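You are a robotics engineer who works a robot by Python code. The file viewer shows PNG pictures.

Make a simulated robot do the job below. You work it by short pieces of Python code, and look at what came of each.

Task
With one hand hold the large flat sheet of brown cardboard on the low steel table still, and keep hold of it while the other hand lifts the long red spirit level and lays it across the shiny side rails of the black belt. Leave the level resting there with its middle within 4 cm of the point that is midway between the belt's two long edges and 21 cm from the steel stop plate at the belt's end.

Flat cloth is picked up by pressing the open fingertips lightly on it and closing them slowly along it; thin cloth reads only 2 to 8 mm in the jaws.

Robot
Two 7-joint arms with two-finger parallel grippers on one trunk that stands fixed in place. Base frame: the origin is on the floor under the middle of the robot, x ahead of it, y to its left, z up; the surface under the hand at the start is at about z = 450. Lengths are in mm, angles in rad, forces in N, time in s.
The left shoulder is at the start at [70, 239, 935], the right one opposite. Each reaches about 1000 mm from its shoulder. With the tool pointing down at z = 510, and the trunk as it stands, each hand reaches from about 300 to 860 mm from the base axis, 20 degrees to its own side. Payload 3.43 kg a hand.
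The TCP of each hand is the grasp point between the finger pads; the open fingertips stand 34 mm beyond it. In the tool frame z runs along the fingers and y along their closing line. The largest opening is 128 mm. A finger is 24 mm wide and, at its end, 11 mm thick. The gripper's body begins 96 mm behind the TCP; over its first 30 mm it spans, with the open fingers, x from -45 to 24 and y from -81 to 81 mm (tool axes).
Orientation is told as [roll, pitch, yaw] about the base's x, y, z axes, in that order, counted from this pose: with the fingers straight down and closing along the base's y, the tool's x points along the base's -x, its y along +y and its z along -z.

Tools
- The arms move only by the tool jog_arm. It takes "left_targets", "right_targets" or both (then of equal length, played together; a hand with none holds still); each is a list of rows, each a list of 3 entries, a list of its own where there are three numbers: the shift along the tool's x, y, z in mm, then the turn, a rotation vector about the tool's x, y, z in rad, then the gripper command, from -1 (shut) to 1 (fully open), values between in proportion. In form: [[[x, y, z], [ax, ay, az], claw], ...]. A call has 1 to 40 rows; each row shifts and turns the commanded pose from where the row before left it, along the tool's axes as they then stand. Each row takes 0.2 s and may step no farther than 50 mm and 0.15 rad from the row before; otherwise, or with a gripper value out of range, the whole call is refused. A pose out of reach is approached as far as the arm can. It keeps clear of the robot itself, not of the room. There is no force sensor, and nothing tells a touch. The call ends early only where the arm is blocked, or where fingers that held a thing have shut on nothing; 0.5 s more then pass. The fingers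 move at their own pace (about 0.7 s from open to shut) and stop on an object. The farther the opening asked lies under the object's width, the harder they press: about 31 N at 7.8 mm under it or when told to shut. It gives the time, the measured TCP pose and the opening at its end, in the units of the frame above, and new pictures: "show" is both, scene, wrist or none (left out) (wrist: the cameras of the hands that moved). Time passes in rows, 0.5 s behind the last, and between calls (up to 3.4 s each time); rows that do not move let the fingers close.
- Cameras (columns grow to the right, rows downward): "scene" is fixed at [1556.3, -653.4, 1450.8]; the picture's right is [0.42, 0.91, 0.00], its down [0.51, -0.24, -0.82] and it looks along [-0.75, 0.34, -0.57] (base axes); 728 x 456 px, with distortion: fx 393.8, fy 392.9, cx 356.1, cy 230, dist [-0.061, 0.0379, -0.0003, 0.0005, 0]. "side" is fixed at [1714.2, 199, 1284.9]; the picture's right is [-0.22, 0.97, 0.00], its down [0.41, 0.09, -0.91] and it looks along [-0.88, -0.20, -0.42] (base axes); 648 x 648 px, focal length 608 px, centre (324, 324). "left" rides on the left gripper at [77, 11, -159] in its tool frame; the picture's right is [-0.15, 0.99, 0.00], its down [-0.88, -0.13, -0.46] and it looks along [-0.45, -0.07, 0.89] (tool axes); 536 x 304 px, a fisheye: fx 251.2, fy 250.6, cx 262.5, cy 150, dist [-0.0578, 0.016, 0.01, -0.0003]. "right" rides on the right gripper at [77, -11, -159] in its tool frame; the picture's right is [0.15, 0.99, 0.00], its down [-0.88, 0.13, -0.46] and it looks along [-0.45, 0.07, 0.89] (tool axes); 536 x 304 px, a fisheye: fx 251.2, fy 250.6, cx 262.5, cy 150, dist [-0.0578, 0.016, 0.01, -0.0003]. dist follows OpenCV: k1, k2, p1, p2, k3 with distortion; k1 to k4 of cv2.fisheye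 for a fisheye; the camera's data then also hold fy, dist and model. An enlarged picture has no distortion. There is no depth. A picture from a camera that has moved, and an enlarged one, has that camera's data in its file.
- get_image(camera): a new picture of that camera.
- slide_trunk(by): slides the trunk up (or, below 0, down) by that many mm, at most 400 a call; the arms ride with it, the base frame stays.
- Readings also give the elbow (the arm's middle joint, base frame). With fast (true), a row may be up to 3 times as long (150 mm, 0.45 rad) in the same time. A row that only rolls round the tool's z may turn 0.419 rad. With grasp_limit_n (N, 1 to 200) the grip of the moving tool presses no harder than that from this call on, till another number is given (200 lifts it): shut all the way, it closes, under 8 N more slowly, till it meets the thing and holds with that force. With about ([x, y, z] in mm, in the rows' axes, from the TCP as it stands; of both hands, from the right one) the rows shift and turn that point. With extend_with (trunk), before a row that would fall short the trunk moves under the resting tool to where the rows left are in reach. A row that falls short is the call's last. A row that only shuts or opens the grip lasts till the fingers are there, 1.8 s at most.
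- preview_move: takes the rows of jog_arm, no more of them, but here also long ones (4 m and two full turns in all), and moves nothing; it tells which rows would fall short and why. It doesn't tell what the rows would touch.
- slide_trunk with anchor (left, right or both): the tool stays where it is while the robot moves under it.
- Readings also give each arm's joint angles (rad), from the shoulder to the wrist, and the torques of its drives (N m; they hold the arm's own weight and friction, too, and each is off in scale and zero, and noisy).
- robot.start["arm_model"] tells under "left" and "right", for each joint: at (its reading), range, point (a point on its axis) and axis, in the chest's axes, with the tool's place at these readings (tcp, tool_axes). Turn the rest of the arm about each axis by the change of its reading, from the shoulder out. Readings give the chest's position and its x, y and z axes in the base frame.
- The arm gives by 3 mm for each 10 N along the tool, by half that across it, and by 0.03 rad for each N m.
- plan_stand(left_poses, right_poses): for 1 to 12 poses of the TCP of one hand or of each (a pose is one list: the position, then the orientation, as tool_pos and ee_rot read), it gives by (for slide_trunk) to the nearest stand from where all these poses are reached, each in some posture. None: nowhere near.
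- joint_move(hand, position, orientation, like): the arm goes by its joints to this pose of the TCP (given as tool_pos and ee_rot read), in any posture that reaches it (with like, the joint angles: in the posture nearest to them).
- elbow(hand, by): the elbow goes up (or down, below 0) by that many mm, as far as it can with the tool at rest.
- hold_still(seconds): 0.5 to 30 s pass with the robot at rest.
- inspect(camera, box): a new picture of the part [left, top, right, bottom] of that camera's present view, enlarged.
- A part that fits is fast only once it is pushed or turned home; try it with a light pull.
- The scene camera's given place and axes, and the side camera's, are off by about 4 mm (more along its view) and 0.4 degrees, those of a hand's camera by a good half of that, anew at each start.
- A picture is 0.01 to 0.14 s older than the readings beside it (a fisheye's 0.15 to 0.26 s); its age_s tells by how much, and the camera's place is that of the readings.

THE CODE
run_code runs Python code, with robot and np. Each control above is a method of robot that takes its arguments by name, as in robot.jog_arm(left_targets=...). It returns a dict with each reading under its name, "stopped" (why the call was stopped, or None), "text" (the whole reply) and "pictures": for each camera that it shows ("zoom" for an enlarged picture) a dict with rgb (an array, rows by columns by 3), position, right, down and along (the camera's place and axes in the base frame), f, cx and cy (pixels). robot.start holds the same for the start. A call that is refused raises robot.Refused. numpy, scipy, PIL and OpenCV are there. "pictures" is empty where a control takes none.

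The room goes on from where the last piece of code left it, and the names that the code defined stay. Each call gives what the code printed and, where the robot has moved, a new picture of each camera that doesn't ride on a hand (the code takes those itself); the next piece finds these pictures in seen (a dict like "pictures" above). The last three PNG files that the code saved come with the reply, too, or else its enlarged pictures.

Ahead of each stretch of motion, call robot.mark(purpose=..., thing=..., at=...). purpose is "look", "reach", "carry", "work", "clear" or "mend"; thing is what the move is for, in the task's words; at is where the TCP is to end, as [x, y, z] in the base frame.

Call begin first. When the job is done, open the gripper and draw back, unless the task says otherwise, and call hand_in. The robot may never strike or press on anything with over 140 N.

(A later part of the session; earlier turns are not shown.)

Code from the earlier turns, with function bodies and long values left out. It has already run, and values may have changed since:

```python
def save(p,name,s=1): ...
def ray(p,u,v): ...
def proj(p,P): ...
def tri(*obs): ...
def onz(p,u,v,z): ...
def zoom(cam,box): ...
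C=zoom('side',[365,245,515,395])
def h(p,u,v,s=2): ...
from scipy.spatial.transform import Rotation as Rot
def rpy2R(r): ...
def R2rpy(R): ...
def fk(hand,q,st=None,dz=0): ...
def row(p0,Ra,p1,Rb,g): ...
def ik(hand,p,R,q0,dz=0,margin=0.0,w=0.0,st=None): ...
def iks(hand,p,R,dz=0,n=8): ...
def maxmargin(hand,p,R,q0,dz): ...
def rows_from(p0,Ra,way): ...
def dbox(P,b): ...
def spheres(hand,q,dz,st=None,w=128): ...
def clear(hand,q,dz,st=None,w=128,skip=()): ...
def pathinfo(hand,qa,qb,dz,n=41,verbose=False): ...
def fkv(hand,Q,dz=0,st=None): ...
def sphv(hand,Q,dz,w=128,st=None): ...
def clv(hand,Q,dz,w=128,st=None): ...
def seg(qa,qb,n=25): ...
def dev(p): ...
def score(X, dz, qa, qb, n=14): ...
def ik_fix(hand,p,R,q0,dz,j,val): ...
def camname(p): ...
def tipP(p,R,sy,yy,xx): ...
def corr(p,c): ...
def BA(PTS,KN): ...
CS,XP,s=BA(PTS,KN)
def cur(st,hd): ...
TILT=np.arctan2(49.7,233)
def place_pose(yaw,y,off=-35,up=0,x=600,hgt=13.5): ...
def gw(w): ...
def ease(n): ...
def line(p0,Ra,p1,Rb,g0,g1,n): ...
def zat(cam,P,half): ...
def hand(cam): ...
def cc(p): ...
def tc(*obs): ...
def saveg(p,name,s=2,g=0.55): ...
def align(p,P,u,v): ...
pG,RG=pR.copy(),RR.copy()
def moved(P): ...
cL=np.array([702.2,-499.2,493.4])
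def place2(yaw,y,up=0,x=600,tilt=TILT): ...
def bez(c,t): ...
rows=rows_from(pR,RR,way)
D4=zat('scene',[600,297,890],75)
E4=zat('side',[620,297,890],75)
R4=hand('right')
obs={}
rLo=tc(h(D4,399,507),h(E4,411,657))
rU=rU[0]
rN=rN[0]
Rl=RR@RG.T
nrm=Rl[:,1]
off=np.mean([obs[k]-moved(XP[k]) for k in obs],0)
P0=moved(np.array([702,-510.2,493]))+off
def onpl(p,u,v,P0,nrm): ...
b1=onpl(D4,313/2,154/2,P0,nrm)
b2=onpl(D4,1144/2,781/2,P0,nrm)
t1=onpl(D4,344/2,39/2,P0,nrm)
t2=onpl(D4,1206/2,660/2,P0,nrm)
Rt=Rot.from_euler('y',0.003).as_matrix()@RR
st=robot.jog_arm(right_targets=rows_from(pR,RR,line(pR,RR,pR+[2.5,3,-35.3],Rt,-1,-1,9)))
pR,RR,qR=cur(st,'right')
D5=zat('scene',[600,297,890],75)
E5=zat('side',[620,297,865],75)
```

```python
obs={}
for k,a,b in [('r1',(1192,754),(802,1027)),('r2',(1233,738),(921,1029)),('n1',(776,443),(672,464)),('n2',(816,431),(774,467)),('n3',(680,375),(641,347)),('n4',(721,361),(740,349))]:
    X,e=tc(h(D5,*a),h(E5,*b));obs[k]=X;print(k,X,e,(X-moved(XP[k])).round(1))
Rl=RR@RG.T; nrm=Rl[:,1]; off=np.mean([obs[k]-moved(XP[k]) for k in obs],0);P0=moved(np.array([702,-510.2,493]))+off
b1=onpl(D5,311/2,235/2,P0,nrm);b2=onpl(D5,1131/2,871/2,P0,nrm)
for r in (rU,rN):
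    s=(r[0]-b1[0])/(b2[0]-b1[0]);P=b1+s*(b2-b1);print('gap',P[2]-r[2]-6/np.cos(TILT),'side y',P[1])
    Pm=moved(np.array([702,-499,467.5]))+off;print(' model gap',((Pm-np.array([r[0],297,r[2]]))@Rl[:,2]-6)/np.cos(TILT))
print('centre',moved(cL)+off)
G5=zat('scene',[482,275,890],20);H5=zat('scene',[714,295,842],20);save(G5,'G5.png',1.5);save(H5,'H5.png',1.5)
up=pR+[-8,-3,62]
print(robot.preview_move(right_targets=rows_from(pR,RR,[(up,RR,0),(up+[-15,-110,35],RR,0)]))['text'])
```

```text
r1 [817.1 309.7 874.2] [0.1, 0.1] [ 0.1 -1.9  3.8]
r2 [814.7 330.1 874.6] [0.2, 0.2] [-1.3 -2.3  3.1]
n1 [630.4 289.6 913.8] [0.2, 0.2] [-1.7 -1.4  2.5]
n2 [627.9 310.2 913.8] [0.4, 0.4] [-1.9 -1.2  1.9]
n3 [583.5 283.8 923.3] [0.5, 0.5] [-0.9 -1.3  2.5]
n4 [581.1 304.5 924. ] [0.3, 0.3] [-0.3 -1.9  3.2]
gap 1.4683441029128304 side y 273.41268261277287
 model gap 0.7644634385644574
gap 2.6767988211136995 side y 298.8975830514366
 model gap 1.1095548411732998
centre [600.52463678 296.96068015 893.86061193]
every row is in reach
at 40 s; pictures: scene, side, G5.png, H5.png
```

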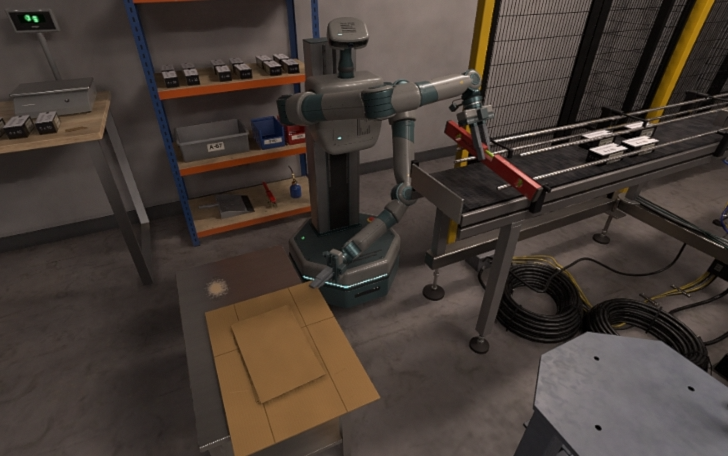

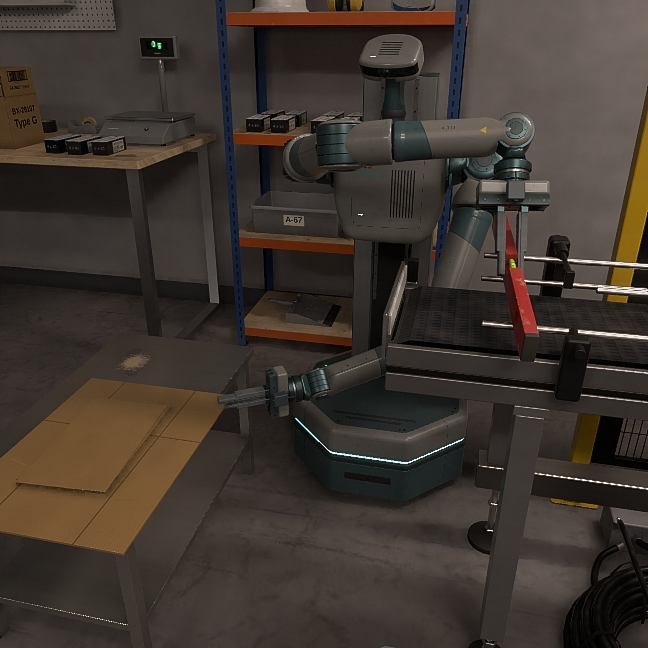

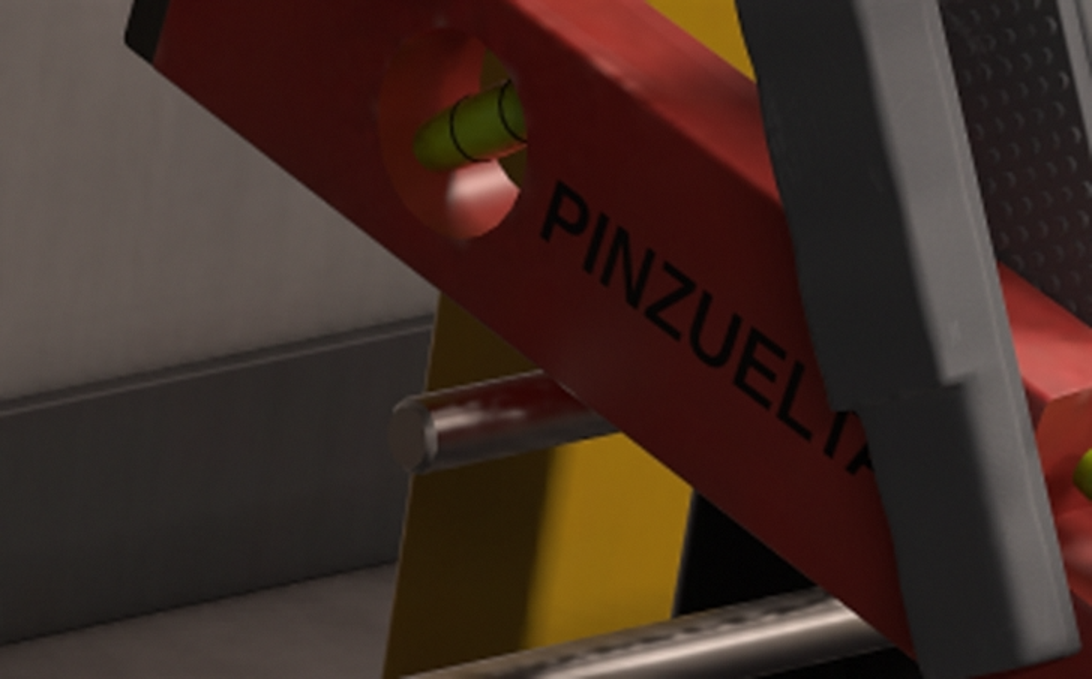

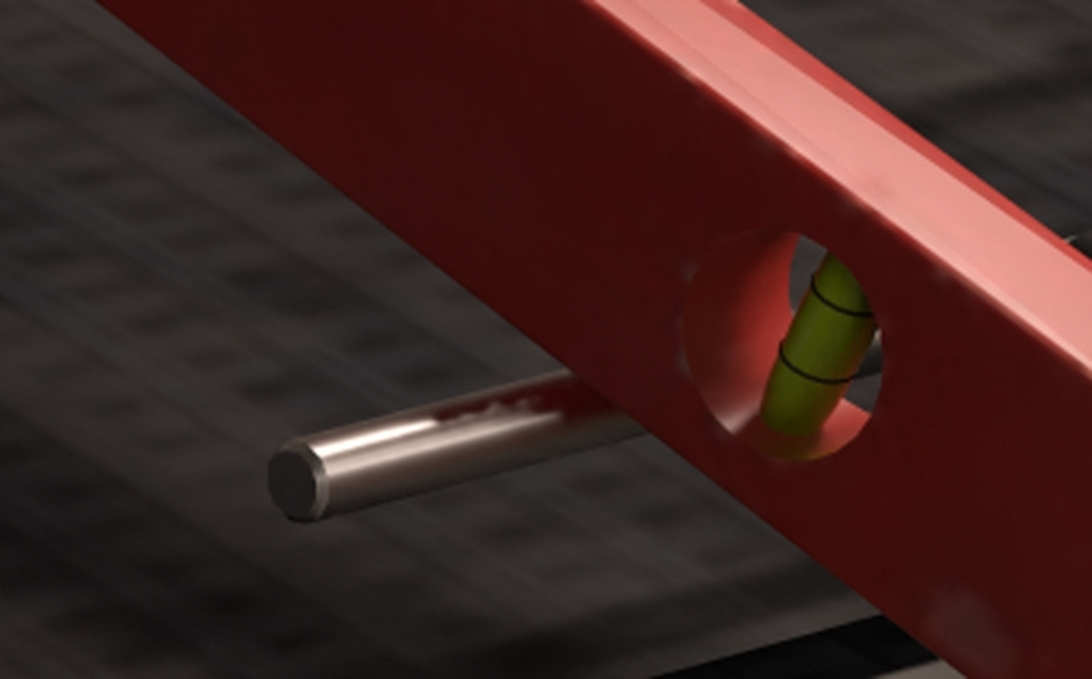

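```python
st=robot.jog_arm(right_targets=rows_from(pR,RR,[(pR+[0,0,-0.8],RR,-1),(pR+[0,0,-1.5],RR,-1)]))
print(st['right_tool_pos'],st['right_ee_rot'],st['right_joint torques'])
pR,RR,qR=cur(st,'right')
robot.mark(purpose='clear',thing='long red spirit level',at=(pR+[-25,-110,110]).round().tolist())
st=robot.jog_arm(right_targets=[[[0,0,0],[0,0,0],gw(26)],[[0,0,0],[0,0,0],gw(52)]])
print(st['text'])
pL,RL,qL=cur(st,'left');pR,RR,qR=cur(st,'right')
D6=zat('scene',[600,297,890],75);E6=zat('side',[620,297,865],75);save(D6,'D6.png',2);save(E6,'E6.png',2)
```

```text
[570.9, 293.9, 912.0] [0.024, -0.516, 0.093] [21.25, 3.43, 6.97, -0.79, -0.15, 0.14, 0.14]
time: 41.3
left_tool_pos: [490.4, -323.0, 458.4]
left_ee_rot: [-1.569, 0.001, 0.578]
left_gripper_width: 5.5
left_joint angles: [0.567, -0.11, -1.695, 1.011, 1.452, 0.595, 0.855]
left_joint torques: [18.81, -9.2, 4.13, 5.75, -0.97, 1.46, -0.12]
left_elbow: [293.0, 160.7, 625.8]
right_tool_pos: [571.5, 294.7, 909.4]
right_ee_rot: [0.019, -0.505, 0.094]
right_gripper_width: 51.9
right_joint angles: [1.827, -0.361, -1.48, 1.26, 1.292, -1.602, 1.515]
right_joint torques: [23.64, 3.77, 8.32, -1.55, -0.64, 0.07, 0.09]
right_elbow: [447.5, -55.3, 1085.5]
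right joints allow a turn about the tool's z of: [1.571, -4.538]
trunk travel left (down, up): [-465.0, 475.0]
chest position: [3.4, 0.7, 983.3]
chest axes: [[1.0, 0.0, -0.0037], [0.0, 1.0, -0.0005], [0.0037, 0.0005, 1.0]]
at 41 s; pictures: scene, side, D6.png, E6.png
```

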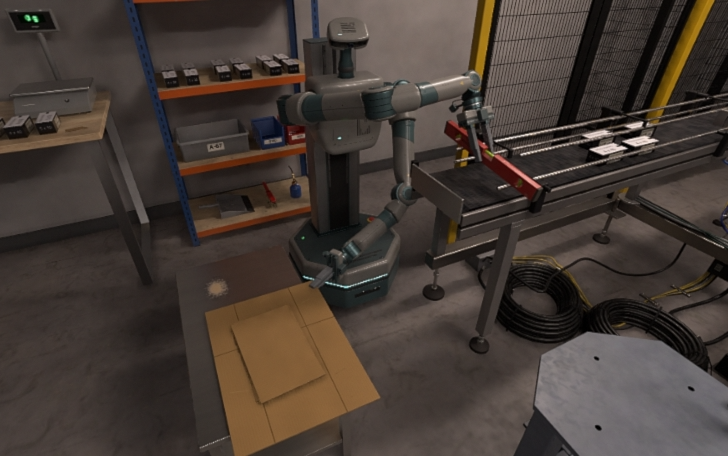

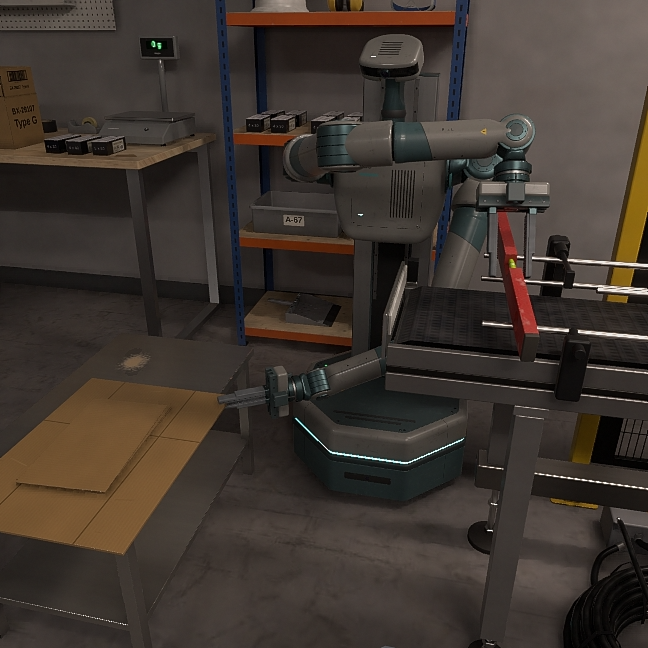

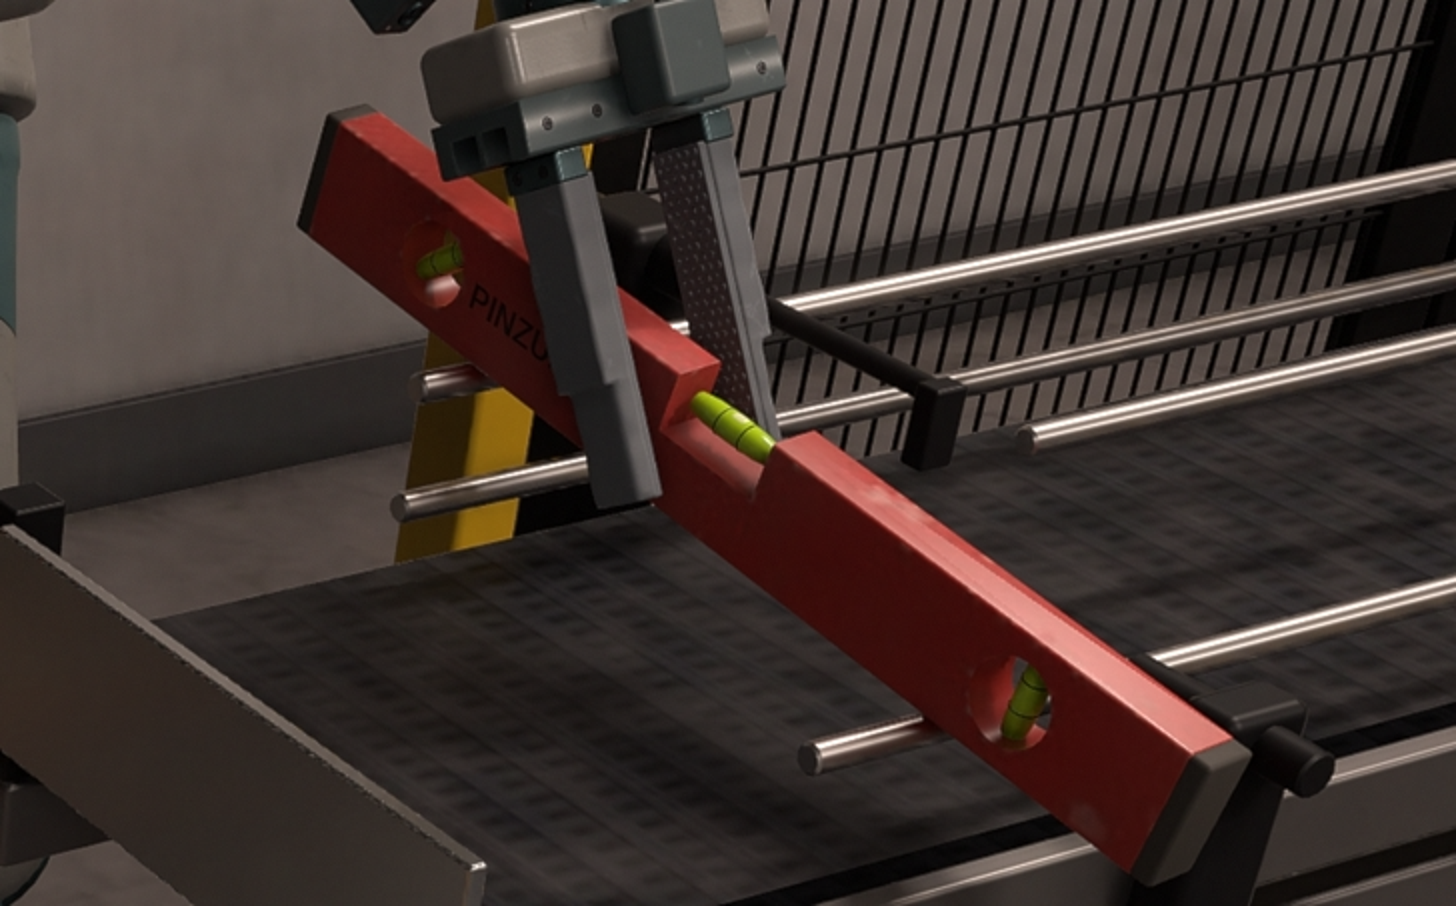

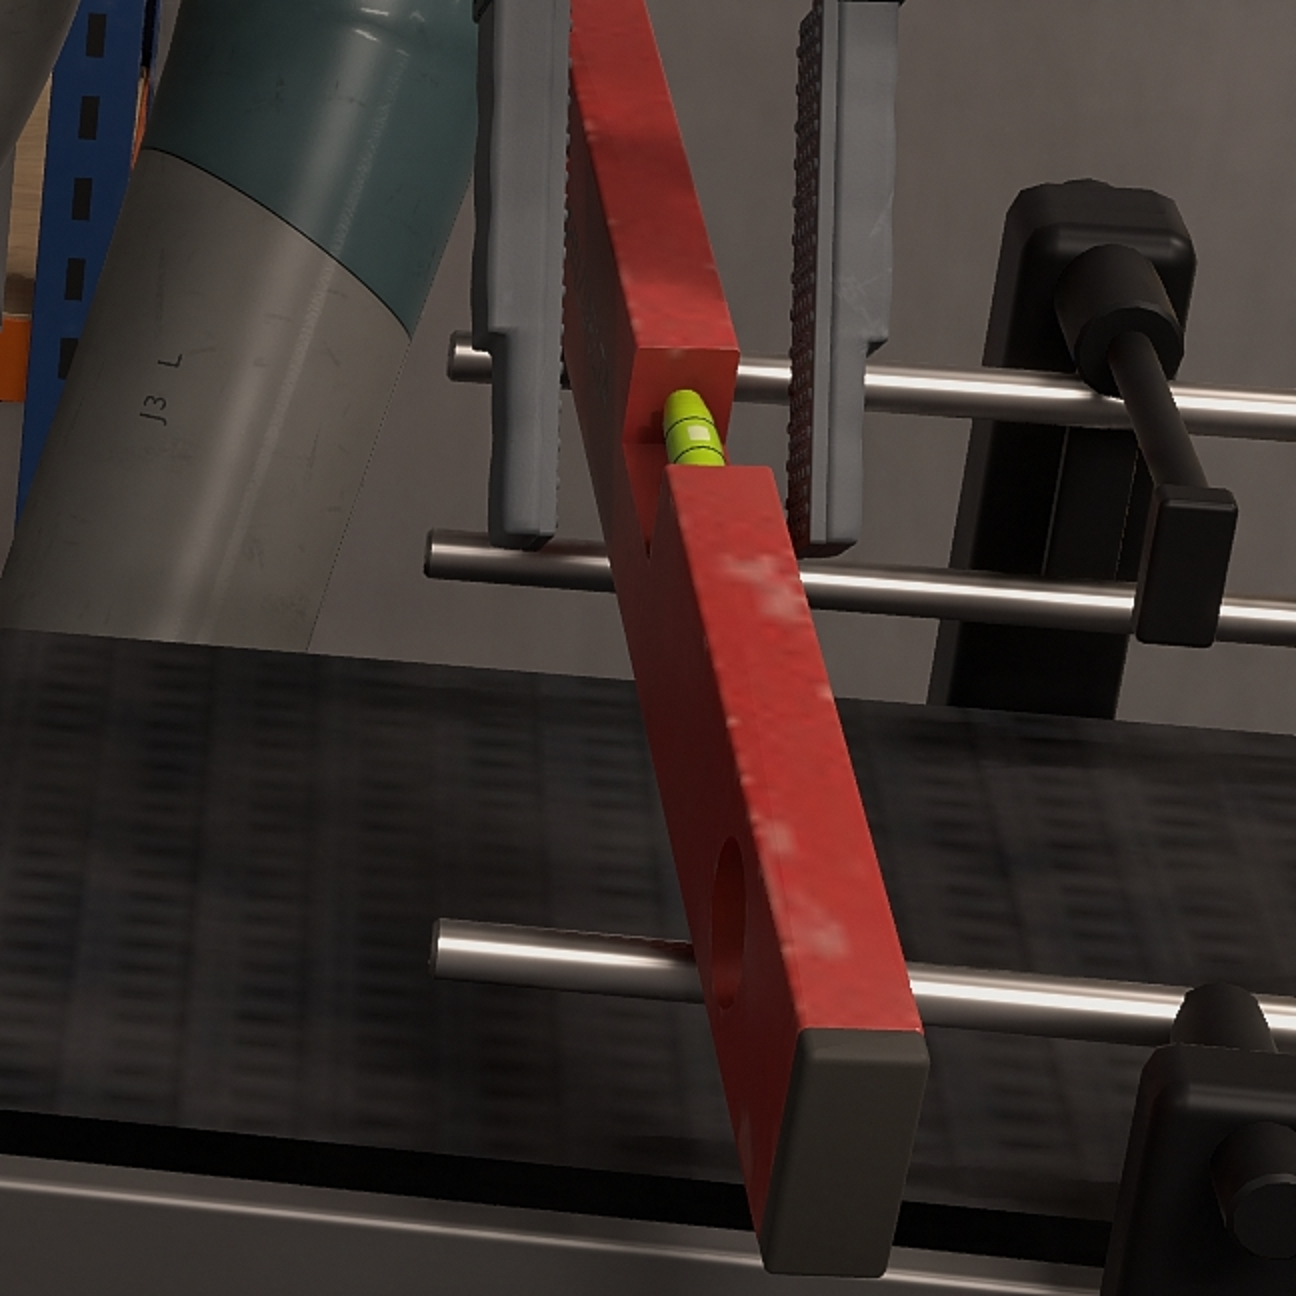

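```python
offs=[(0,0,6),(-2,-1,20),(-5,-3,42),(-9,-8,66),(-13,-20,88),(-17,-42,105),(-20,-72,116),(-23,-102,122),(-25,-124,124),(-25,-132,125)]
ws=[58,68,82,98,114,128,128,128,128,128]
rows=rows_from(pR,RR,[(pR+np.array(o),RR,gw(w)) for o,w in zip(offs,ws)])
t=robot.preview_move(right_targets=rows)['text'];print(t)
if t.startswith('every'):
    robot.mark(purpose='clear',thing='long red spirit level',at=(pR+offs[-1]).round().tolist())
    st=robot.jog_arm(right_targets=rows);print(st['text'])
    pL,RL,qL=cur(st,'left');pR,RR,qR=cur(st,'right')
    D7=zat('scene',[600,297,890],75);save(D7,'D7.png',2)
```

```text
every row is in reach
time: 43.8
left_tool_pos: [490.3, -323.1, 458.1]
left_ee_rot: [-1.569, -0.001, 0.578]
left_gripper_width: 5.5
left_joint angles: [0.567, -0.11, -1.696, 1.009, 1.45, 0.597, 0.855]
left_joint torques: [18.75, -9.21, 4.66, 6.04, -0.79, 1.26, -0.12]
left_elbow: [293.0, 160.7, 625.8]
right_tool_pos: [546.5, 162.2, 1032.9]
right_ee_rot: [0.021, -0.507, 0.096]
right_gripper_width: 127.8
right_joint angles: [2.023, -0.056, -1.367, 1.587, 1.513, -1.71, 1.546]
right_joint torques: [23.04, 5.14, 8.9, -3.31, -0.57, 0.03, 0.01]
right_elbow: [450.7, -184.1, 1177.9]
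right joints allow a turn about the tool's z of: [1.396, -4.538]
trunk travel left (down, up): [-465.0, 475.0]
chest position: [2.9, -0.1, 982.9]
chest axes: [[1.0, 0.0, -0.0036], [0.0, 1.0, 0.0001], [0.0036, -0.0001, 1.0]]
at 44 s; pictures: scene, side, D7.png
```

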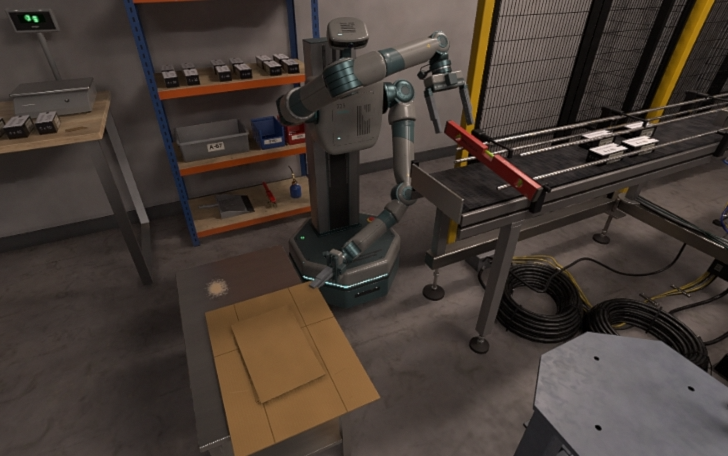

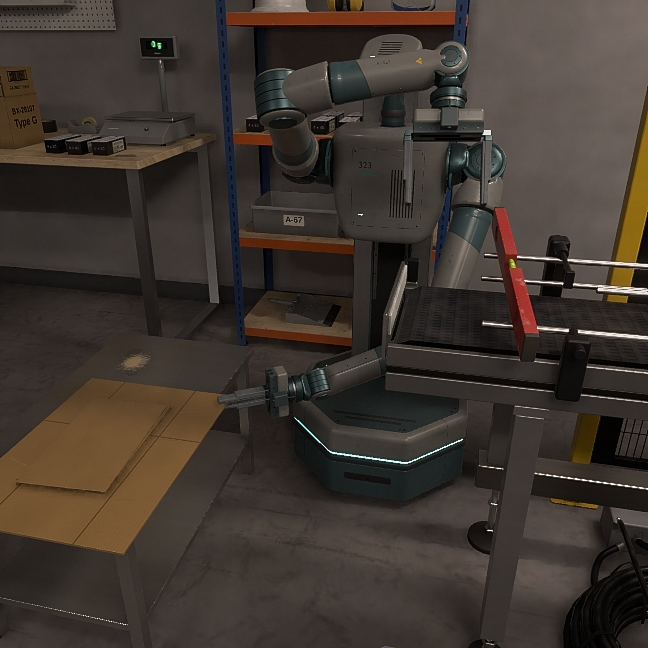

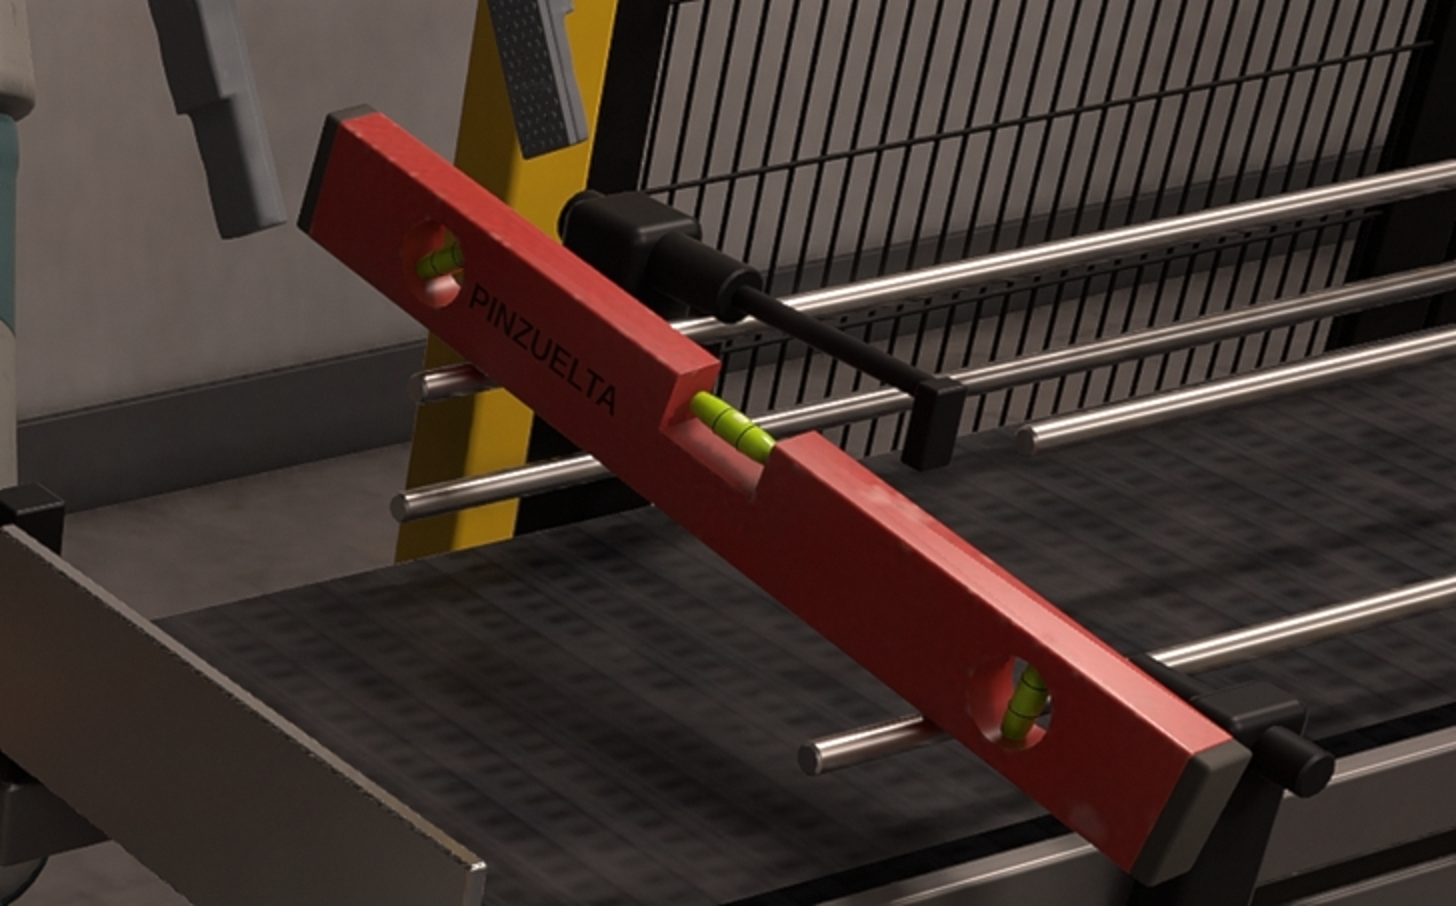

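```python
tgt=pL-145*RL[:,2]
q,e=ik_fix('left',tgt,RL,qL,50,2,-1.7);print(q.round(2),fk('left',q,dz=50)[2][3],clear('left',q,50))
rows=[[[0,0,0],[0,0,0],gw(26)]]+rows_from(pL,RL,line(pL,RL,tgt,RL,gw(34),1,8))
t=robot.preview_move(left_targets=rows)['text'];print(t)
if t.startswith('every') and clear('left',q,50)[0]>30:
    robot.mark(purpose='clear',thing='large flat sheet of brown cardboard',at=tgt.round().tolist())
    st=robot.jog_arm(left_targets=rows);print(st['text'])
    D8=zat('scene',[600,297,890],75);E8=zat('side',[620,297,890],90);save(D8,'D8.png',2);save(E8,'E8.png',2)
    F8=zoom('scene',[190,270,390,456]);save(F8,'F8.png',2)
```

```text
[ 0.47  0.22 -1.7   1.46  1.52  0.64  0.62] [257.44653679 301.05535129 602.6824035 ] (np.float64(74.5534632144483), 'leg', 10)
every row is in reach
time: 46.5
left_tool_pos: [405.6, -205.8, 458.5]
left_ee_rot: [-1.572, 0.008, 0.582]
left_gripper_width: 127.7
left_joint angles: [0.449, 0.215, -1.686, 1.461, 1.511, 0.634, 0.613]
left_joint torques: [29.07, 13.12, 5.48, 5.82, -1.01, 0.93, -0.13]
left_elbow: [250.7, 300.9, 598.6]
right_tool_pos: [545.3, 160.7, 1033.8]
right_ee_rot: [0.023, -0.508, 0.096]
right_gripper_width: 127.8
right_joint angles: [2.019, -0.056, -1.37, 1.58, 1.511, -1.709, 1.539]
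right_joint torques: [22.62, 4.04, 8.68, -3.69, -0.7, 0.14, 0.02]
right_elbow: [453.5, -184.4, 1175.5]
left joints allow a turn about the tool's z of: [5.585, -2.269]
trunk travel left (down, up): [-465.0, 475.0]
chest position: [-0.1, -2.0, 982.6]
chest axes: [[1.0, 0.0003, -0.0004], [-0.0003, 1.0, 0.0022], [0.0004, -0.0022, 1.0]]
at 46 s; pictures: scene, side, D8.png, E8.png, F8.png
```

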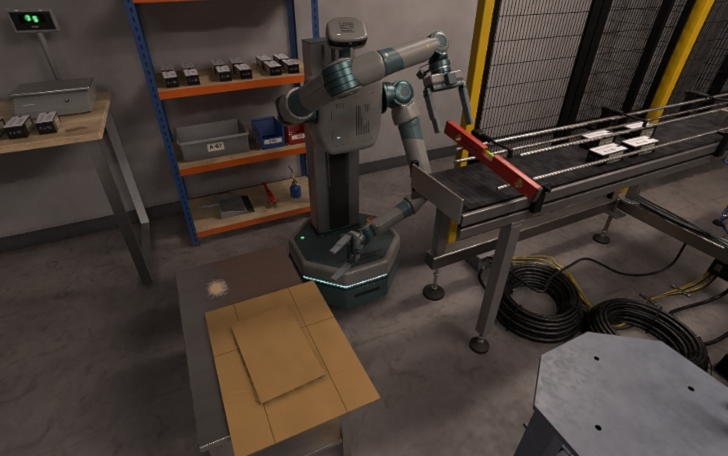

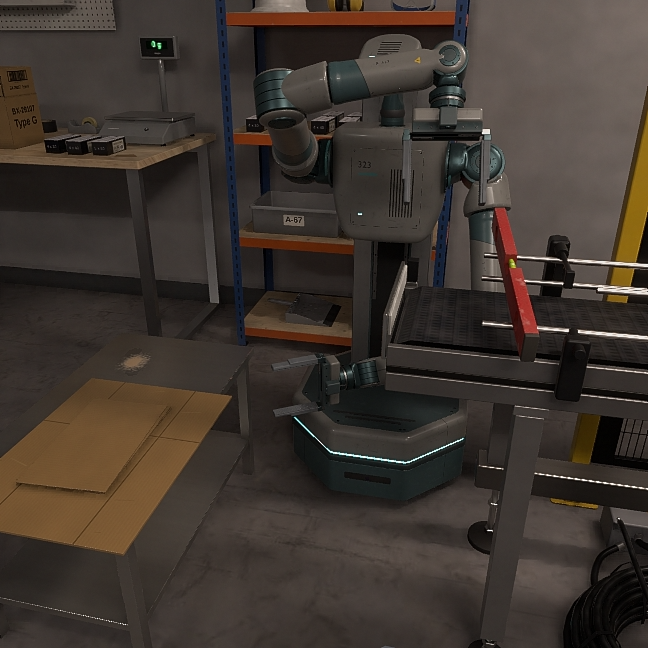

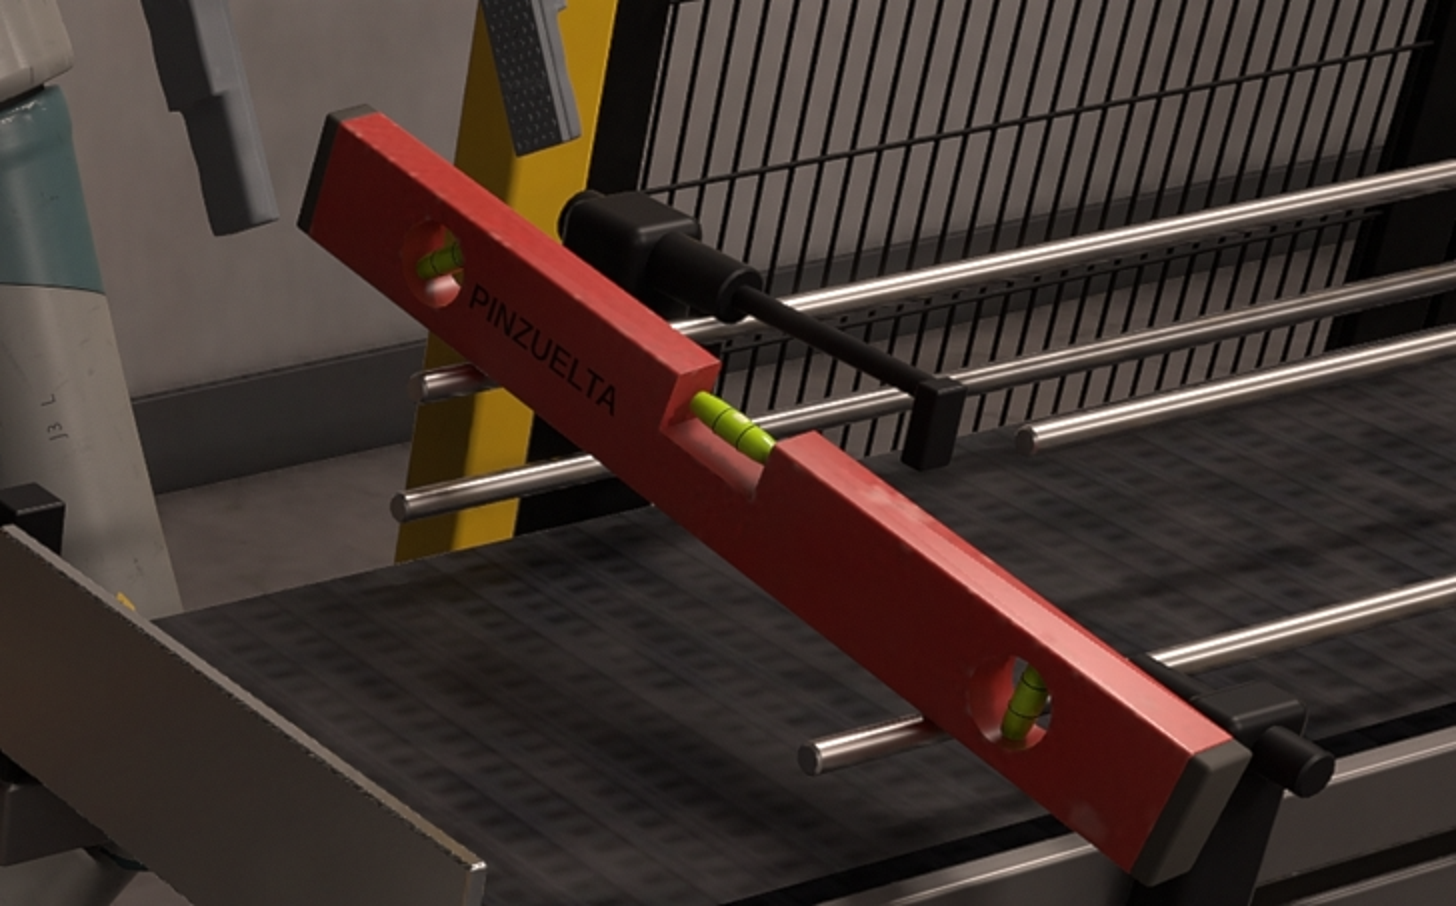

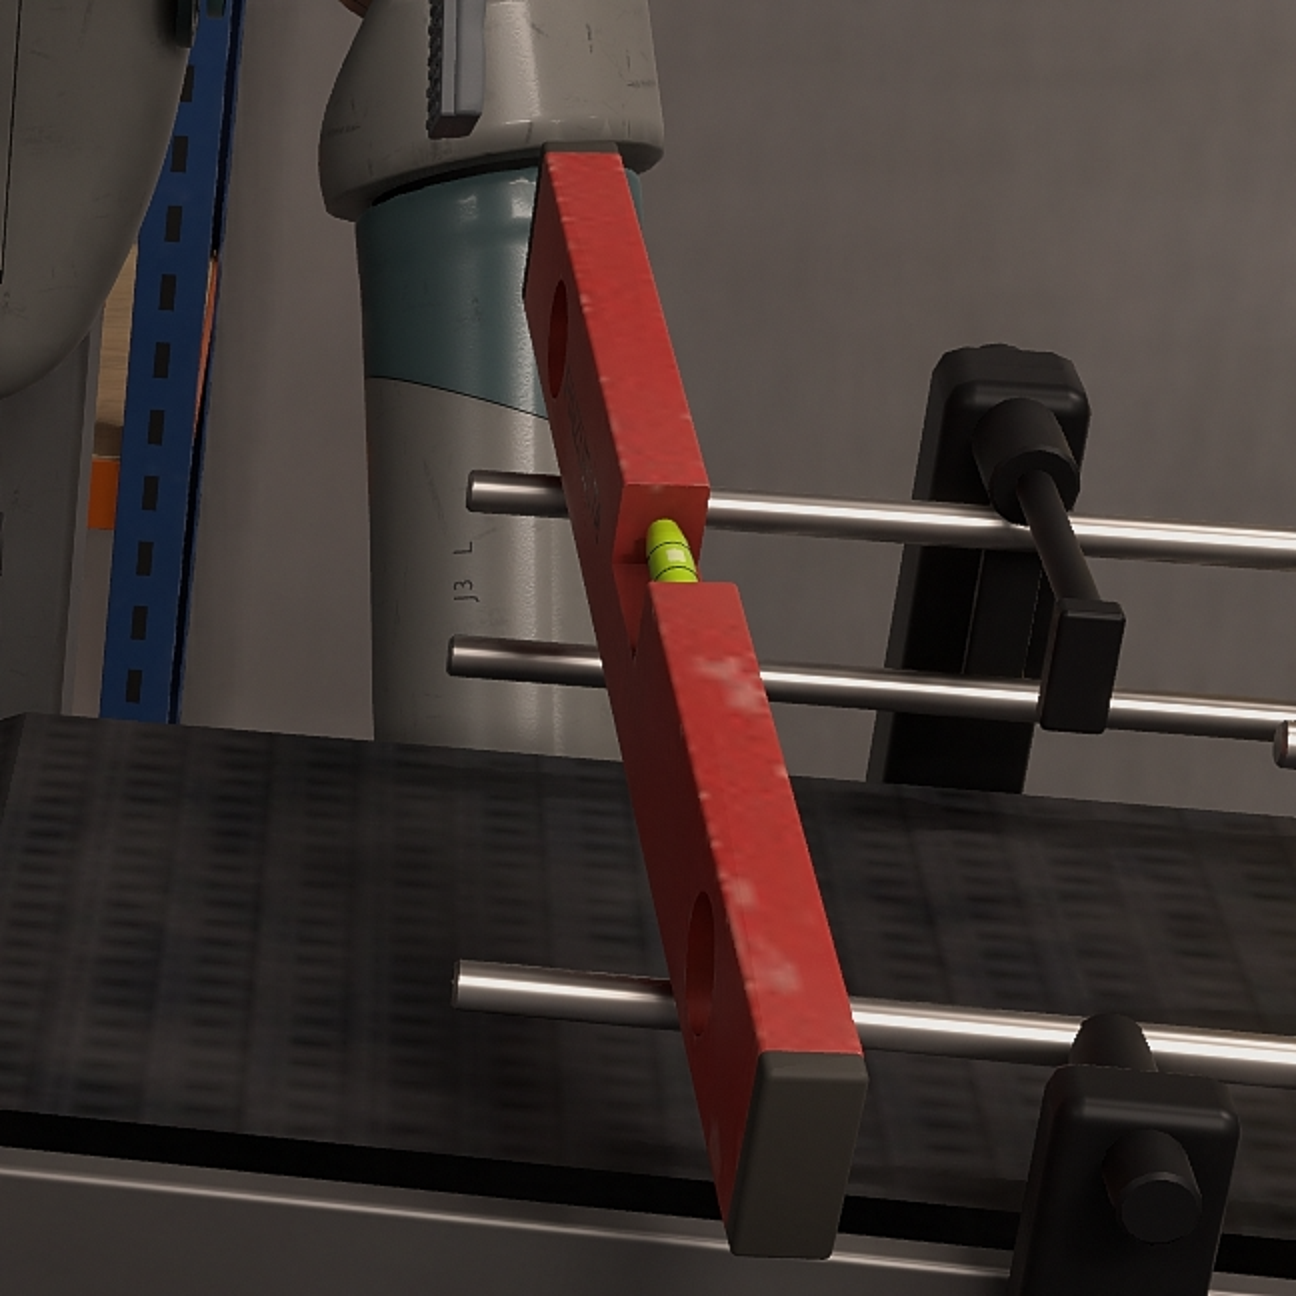

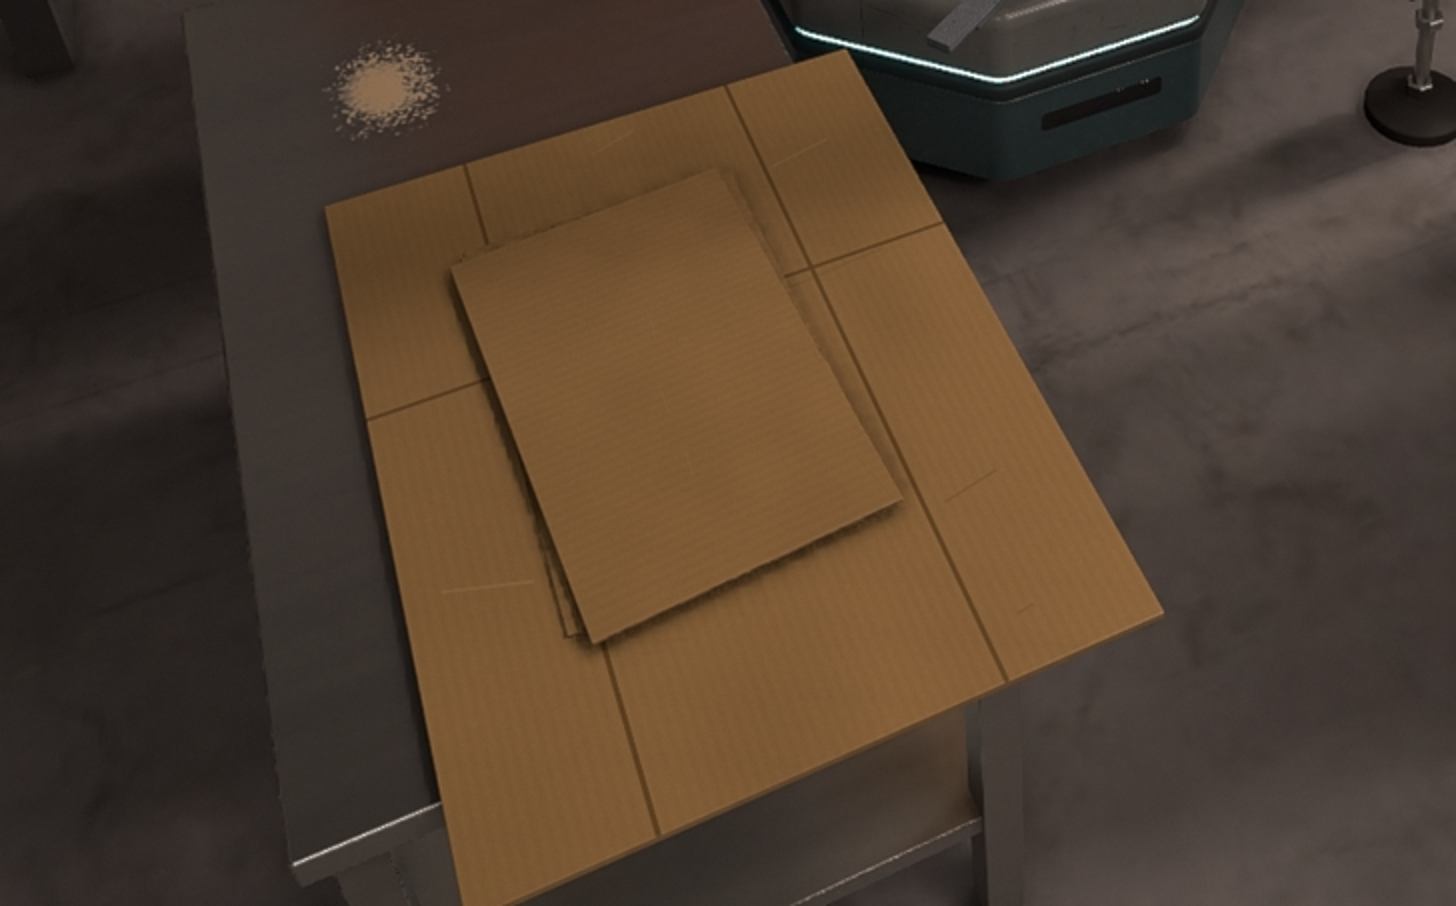

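```python
stc=st
robot.mark(purpose='mend',thing='left elbow off the leg of the black belt',at=st['left_tool_pos'])
st=robot.elbow(hand='left',by=-22)
print(st['text'])
I2=zoom('scene',[380,140,600,360]);save(I2,'I2.png',2)
D9=zat('scene',[600,297,890],75);E9=zat('side',[620,297,890],90);save(D9,'D9.png',2);save(E9,'E9.png',2)
```

```text
time: 47.6
left_tool_pos: [409.5, -202.1, 458.0]
left_ee_rot: [-1.571, 0.002, 0.582]
left_gripper_width: 127.7
left_joint angles: [0.319, 0.218, -1.48, 1.459, 1.323, 0.475, 0.656]
left_joint torques: [12.48, -2.96, 3.03, 7.04, -0.86, 0.99, -0.1]
left_elbow: [206.7, 301.0, 581.6]
right_tool_pos: [545.4, 163.0, 1032.7]
right_ee_rot: [0.018, -0.505, 0.098]
right_gripper_width: 127.8
right_joint angles: [2.021, -0.052, -1.368, 1.59, 1.513, -1.71, 1.548]
right_joint torques: [22.61, 4.02, 8.46, -3.41, -0.63, 0.09, 0.0]
right_elbow: [452.0, -185.8, 1178.8]
trunk travel left (down, up): [-465.0, 475.0]
chest position: [3.1, 0.8, 984.6]
chest axes: [[1.0, 0.0, -0.0033], [0.0, 1.0, -0.0005], [0.0033, 0.0005, 1.0]]
at 48 s; pictures: scene, side, I2.png, D9.png, E9.png
```

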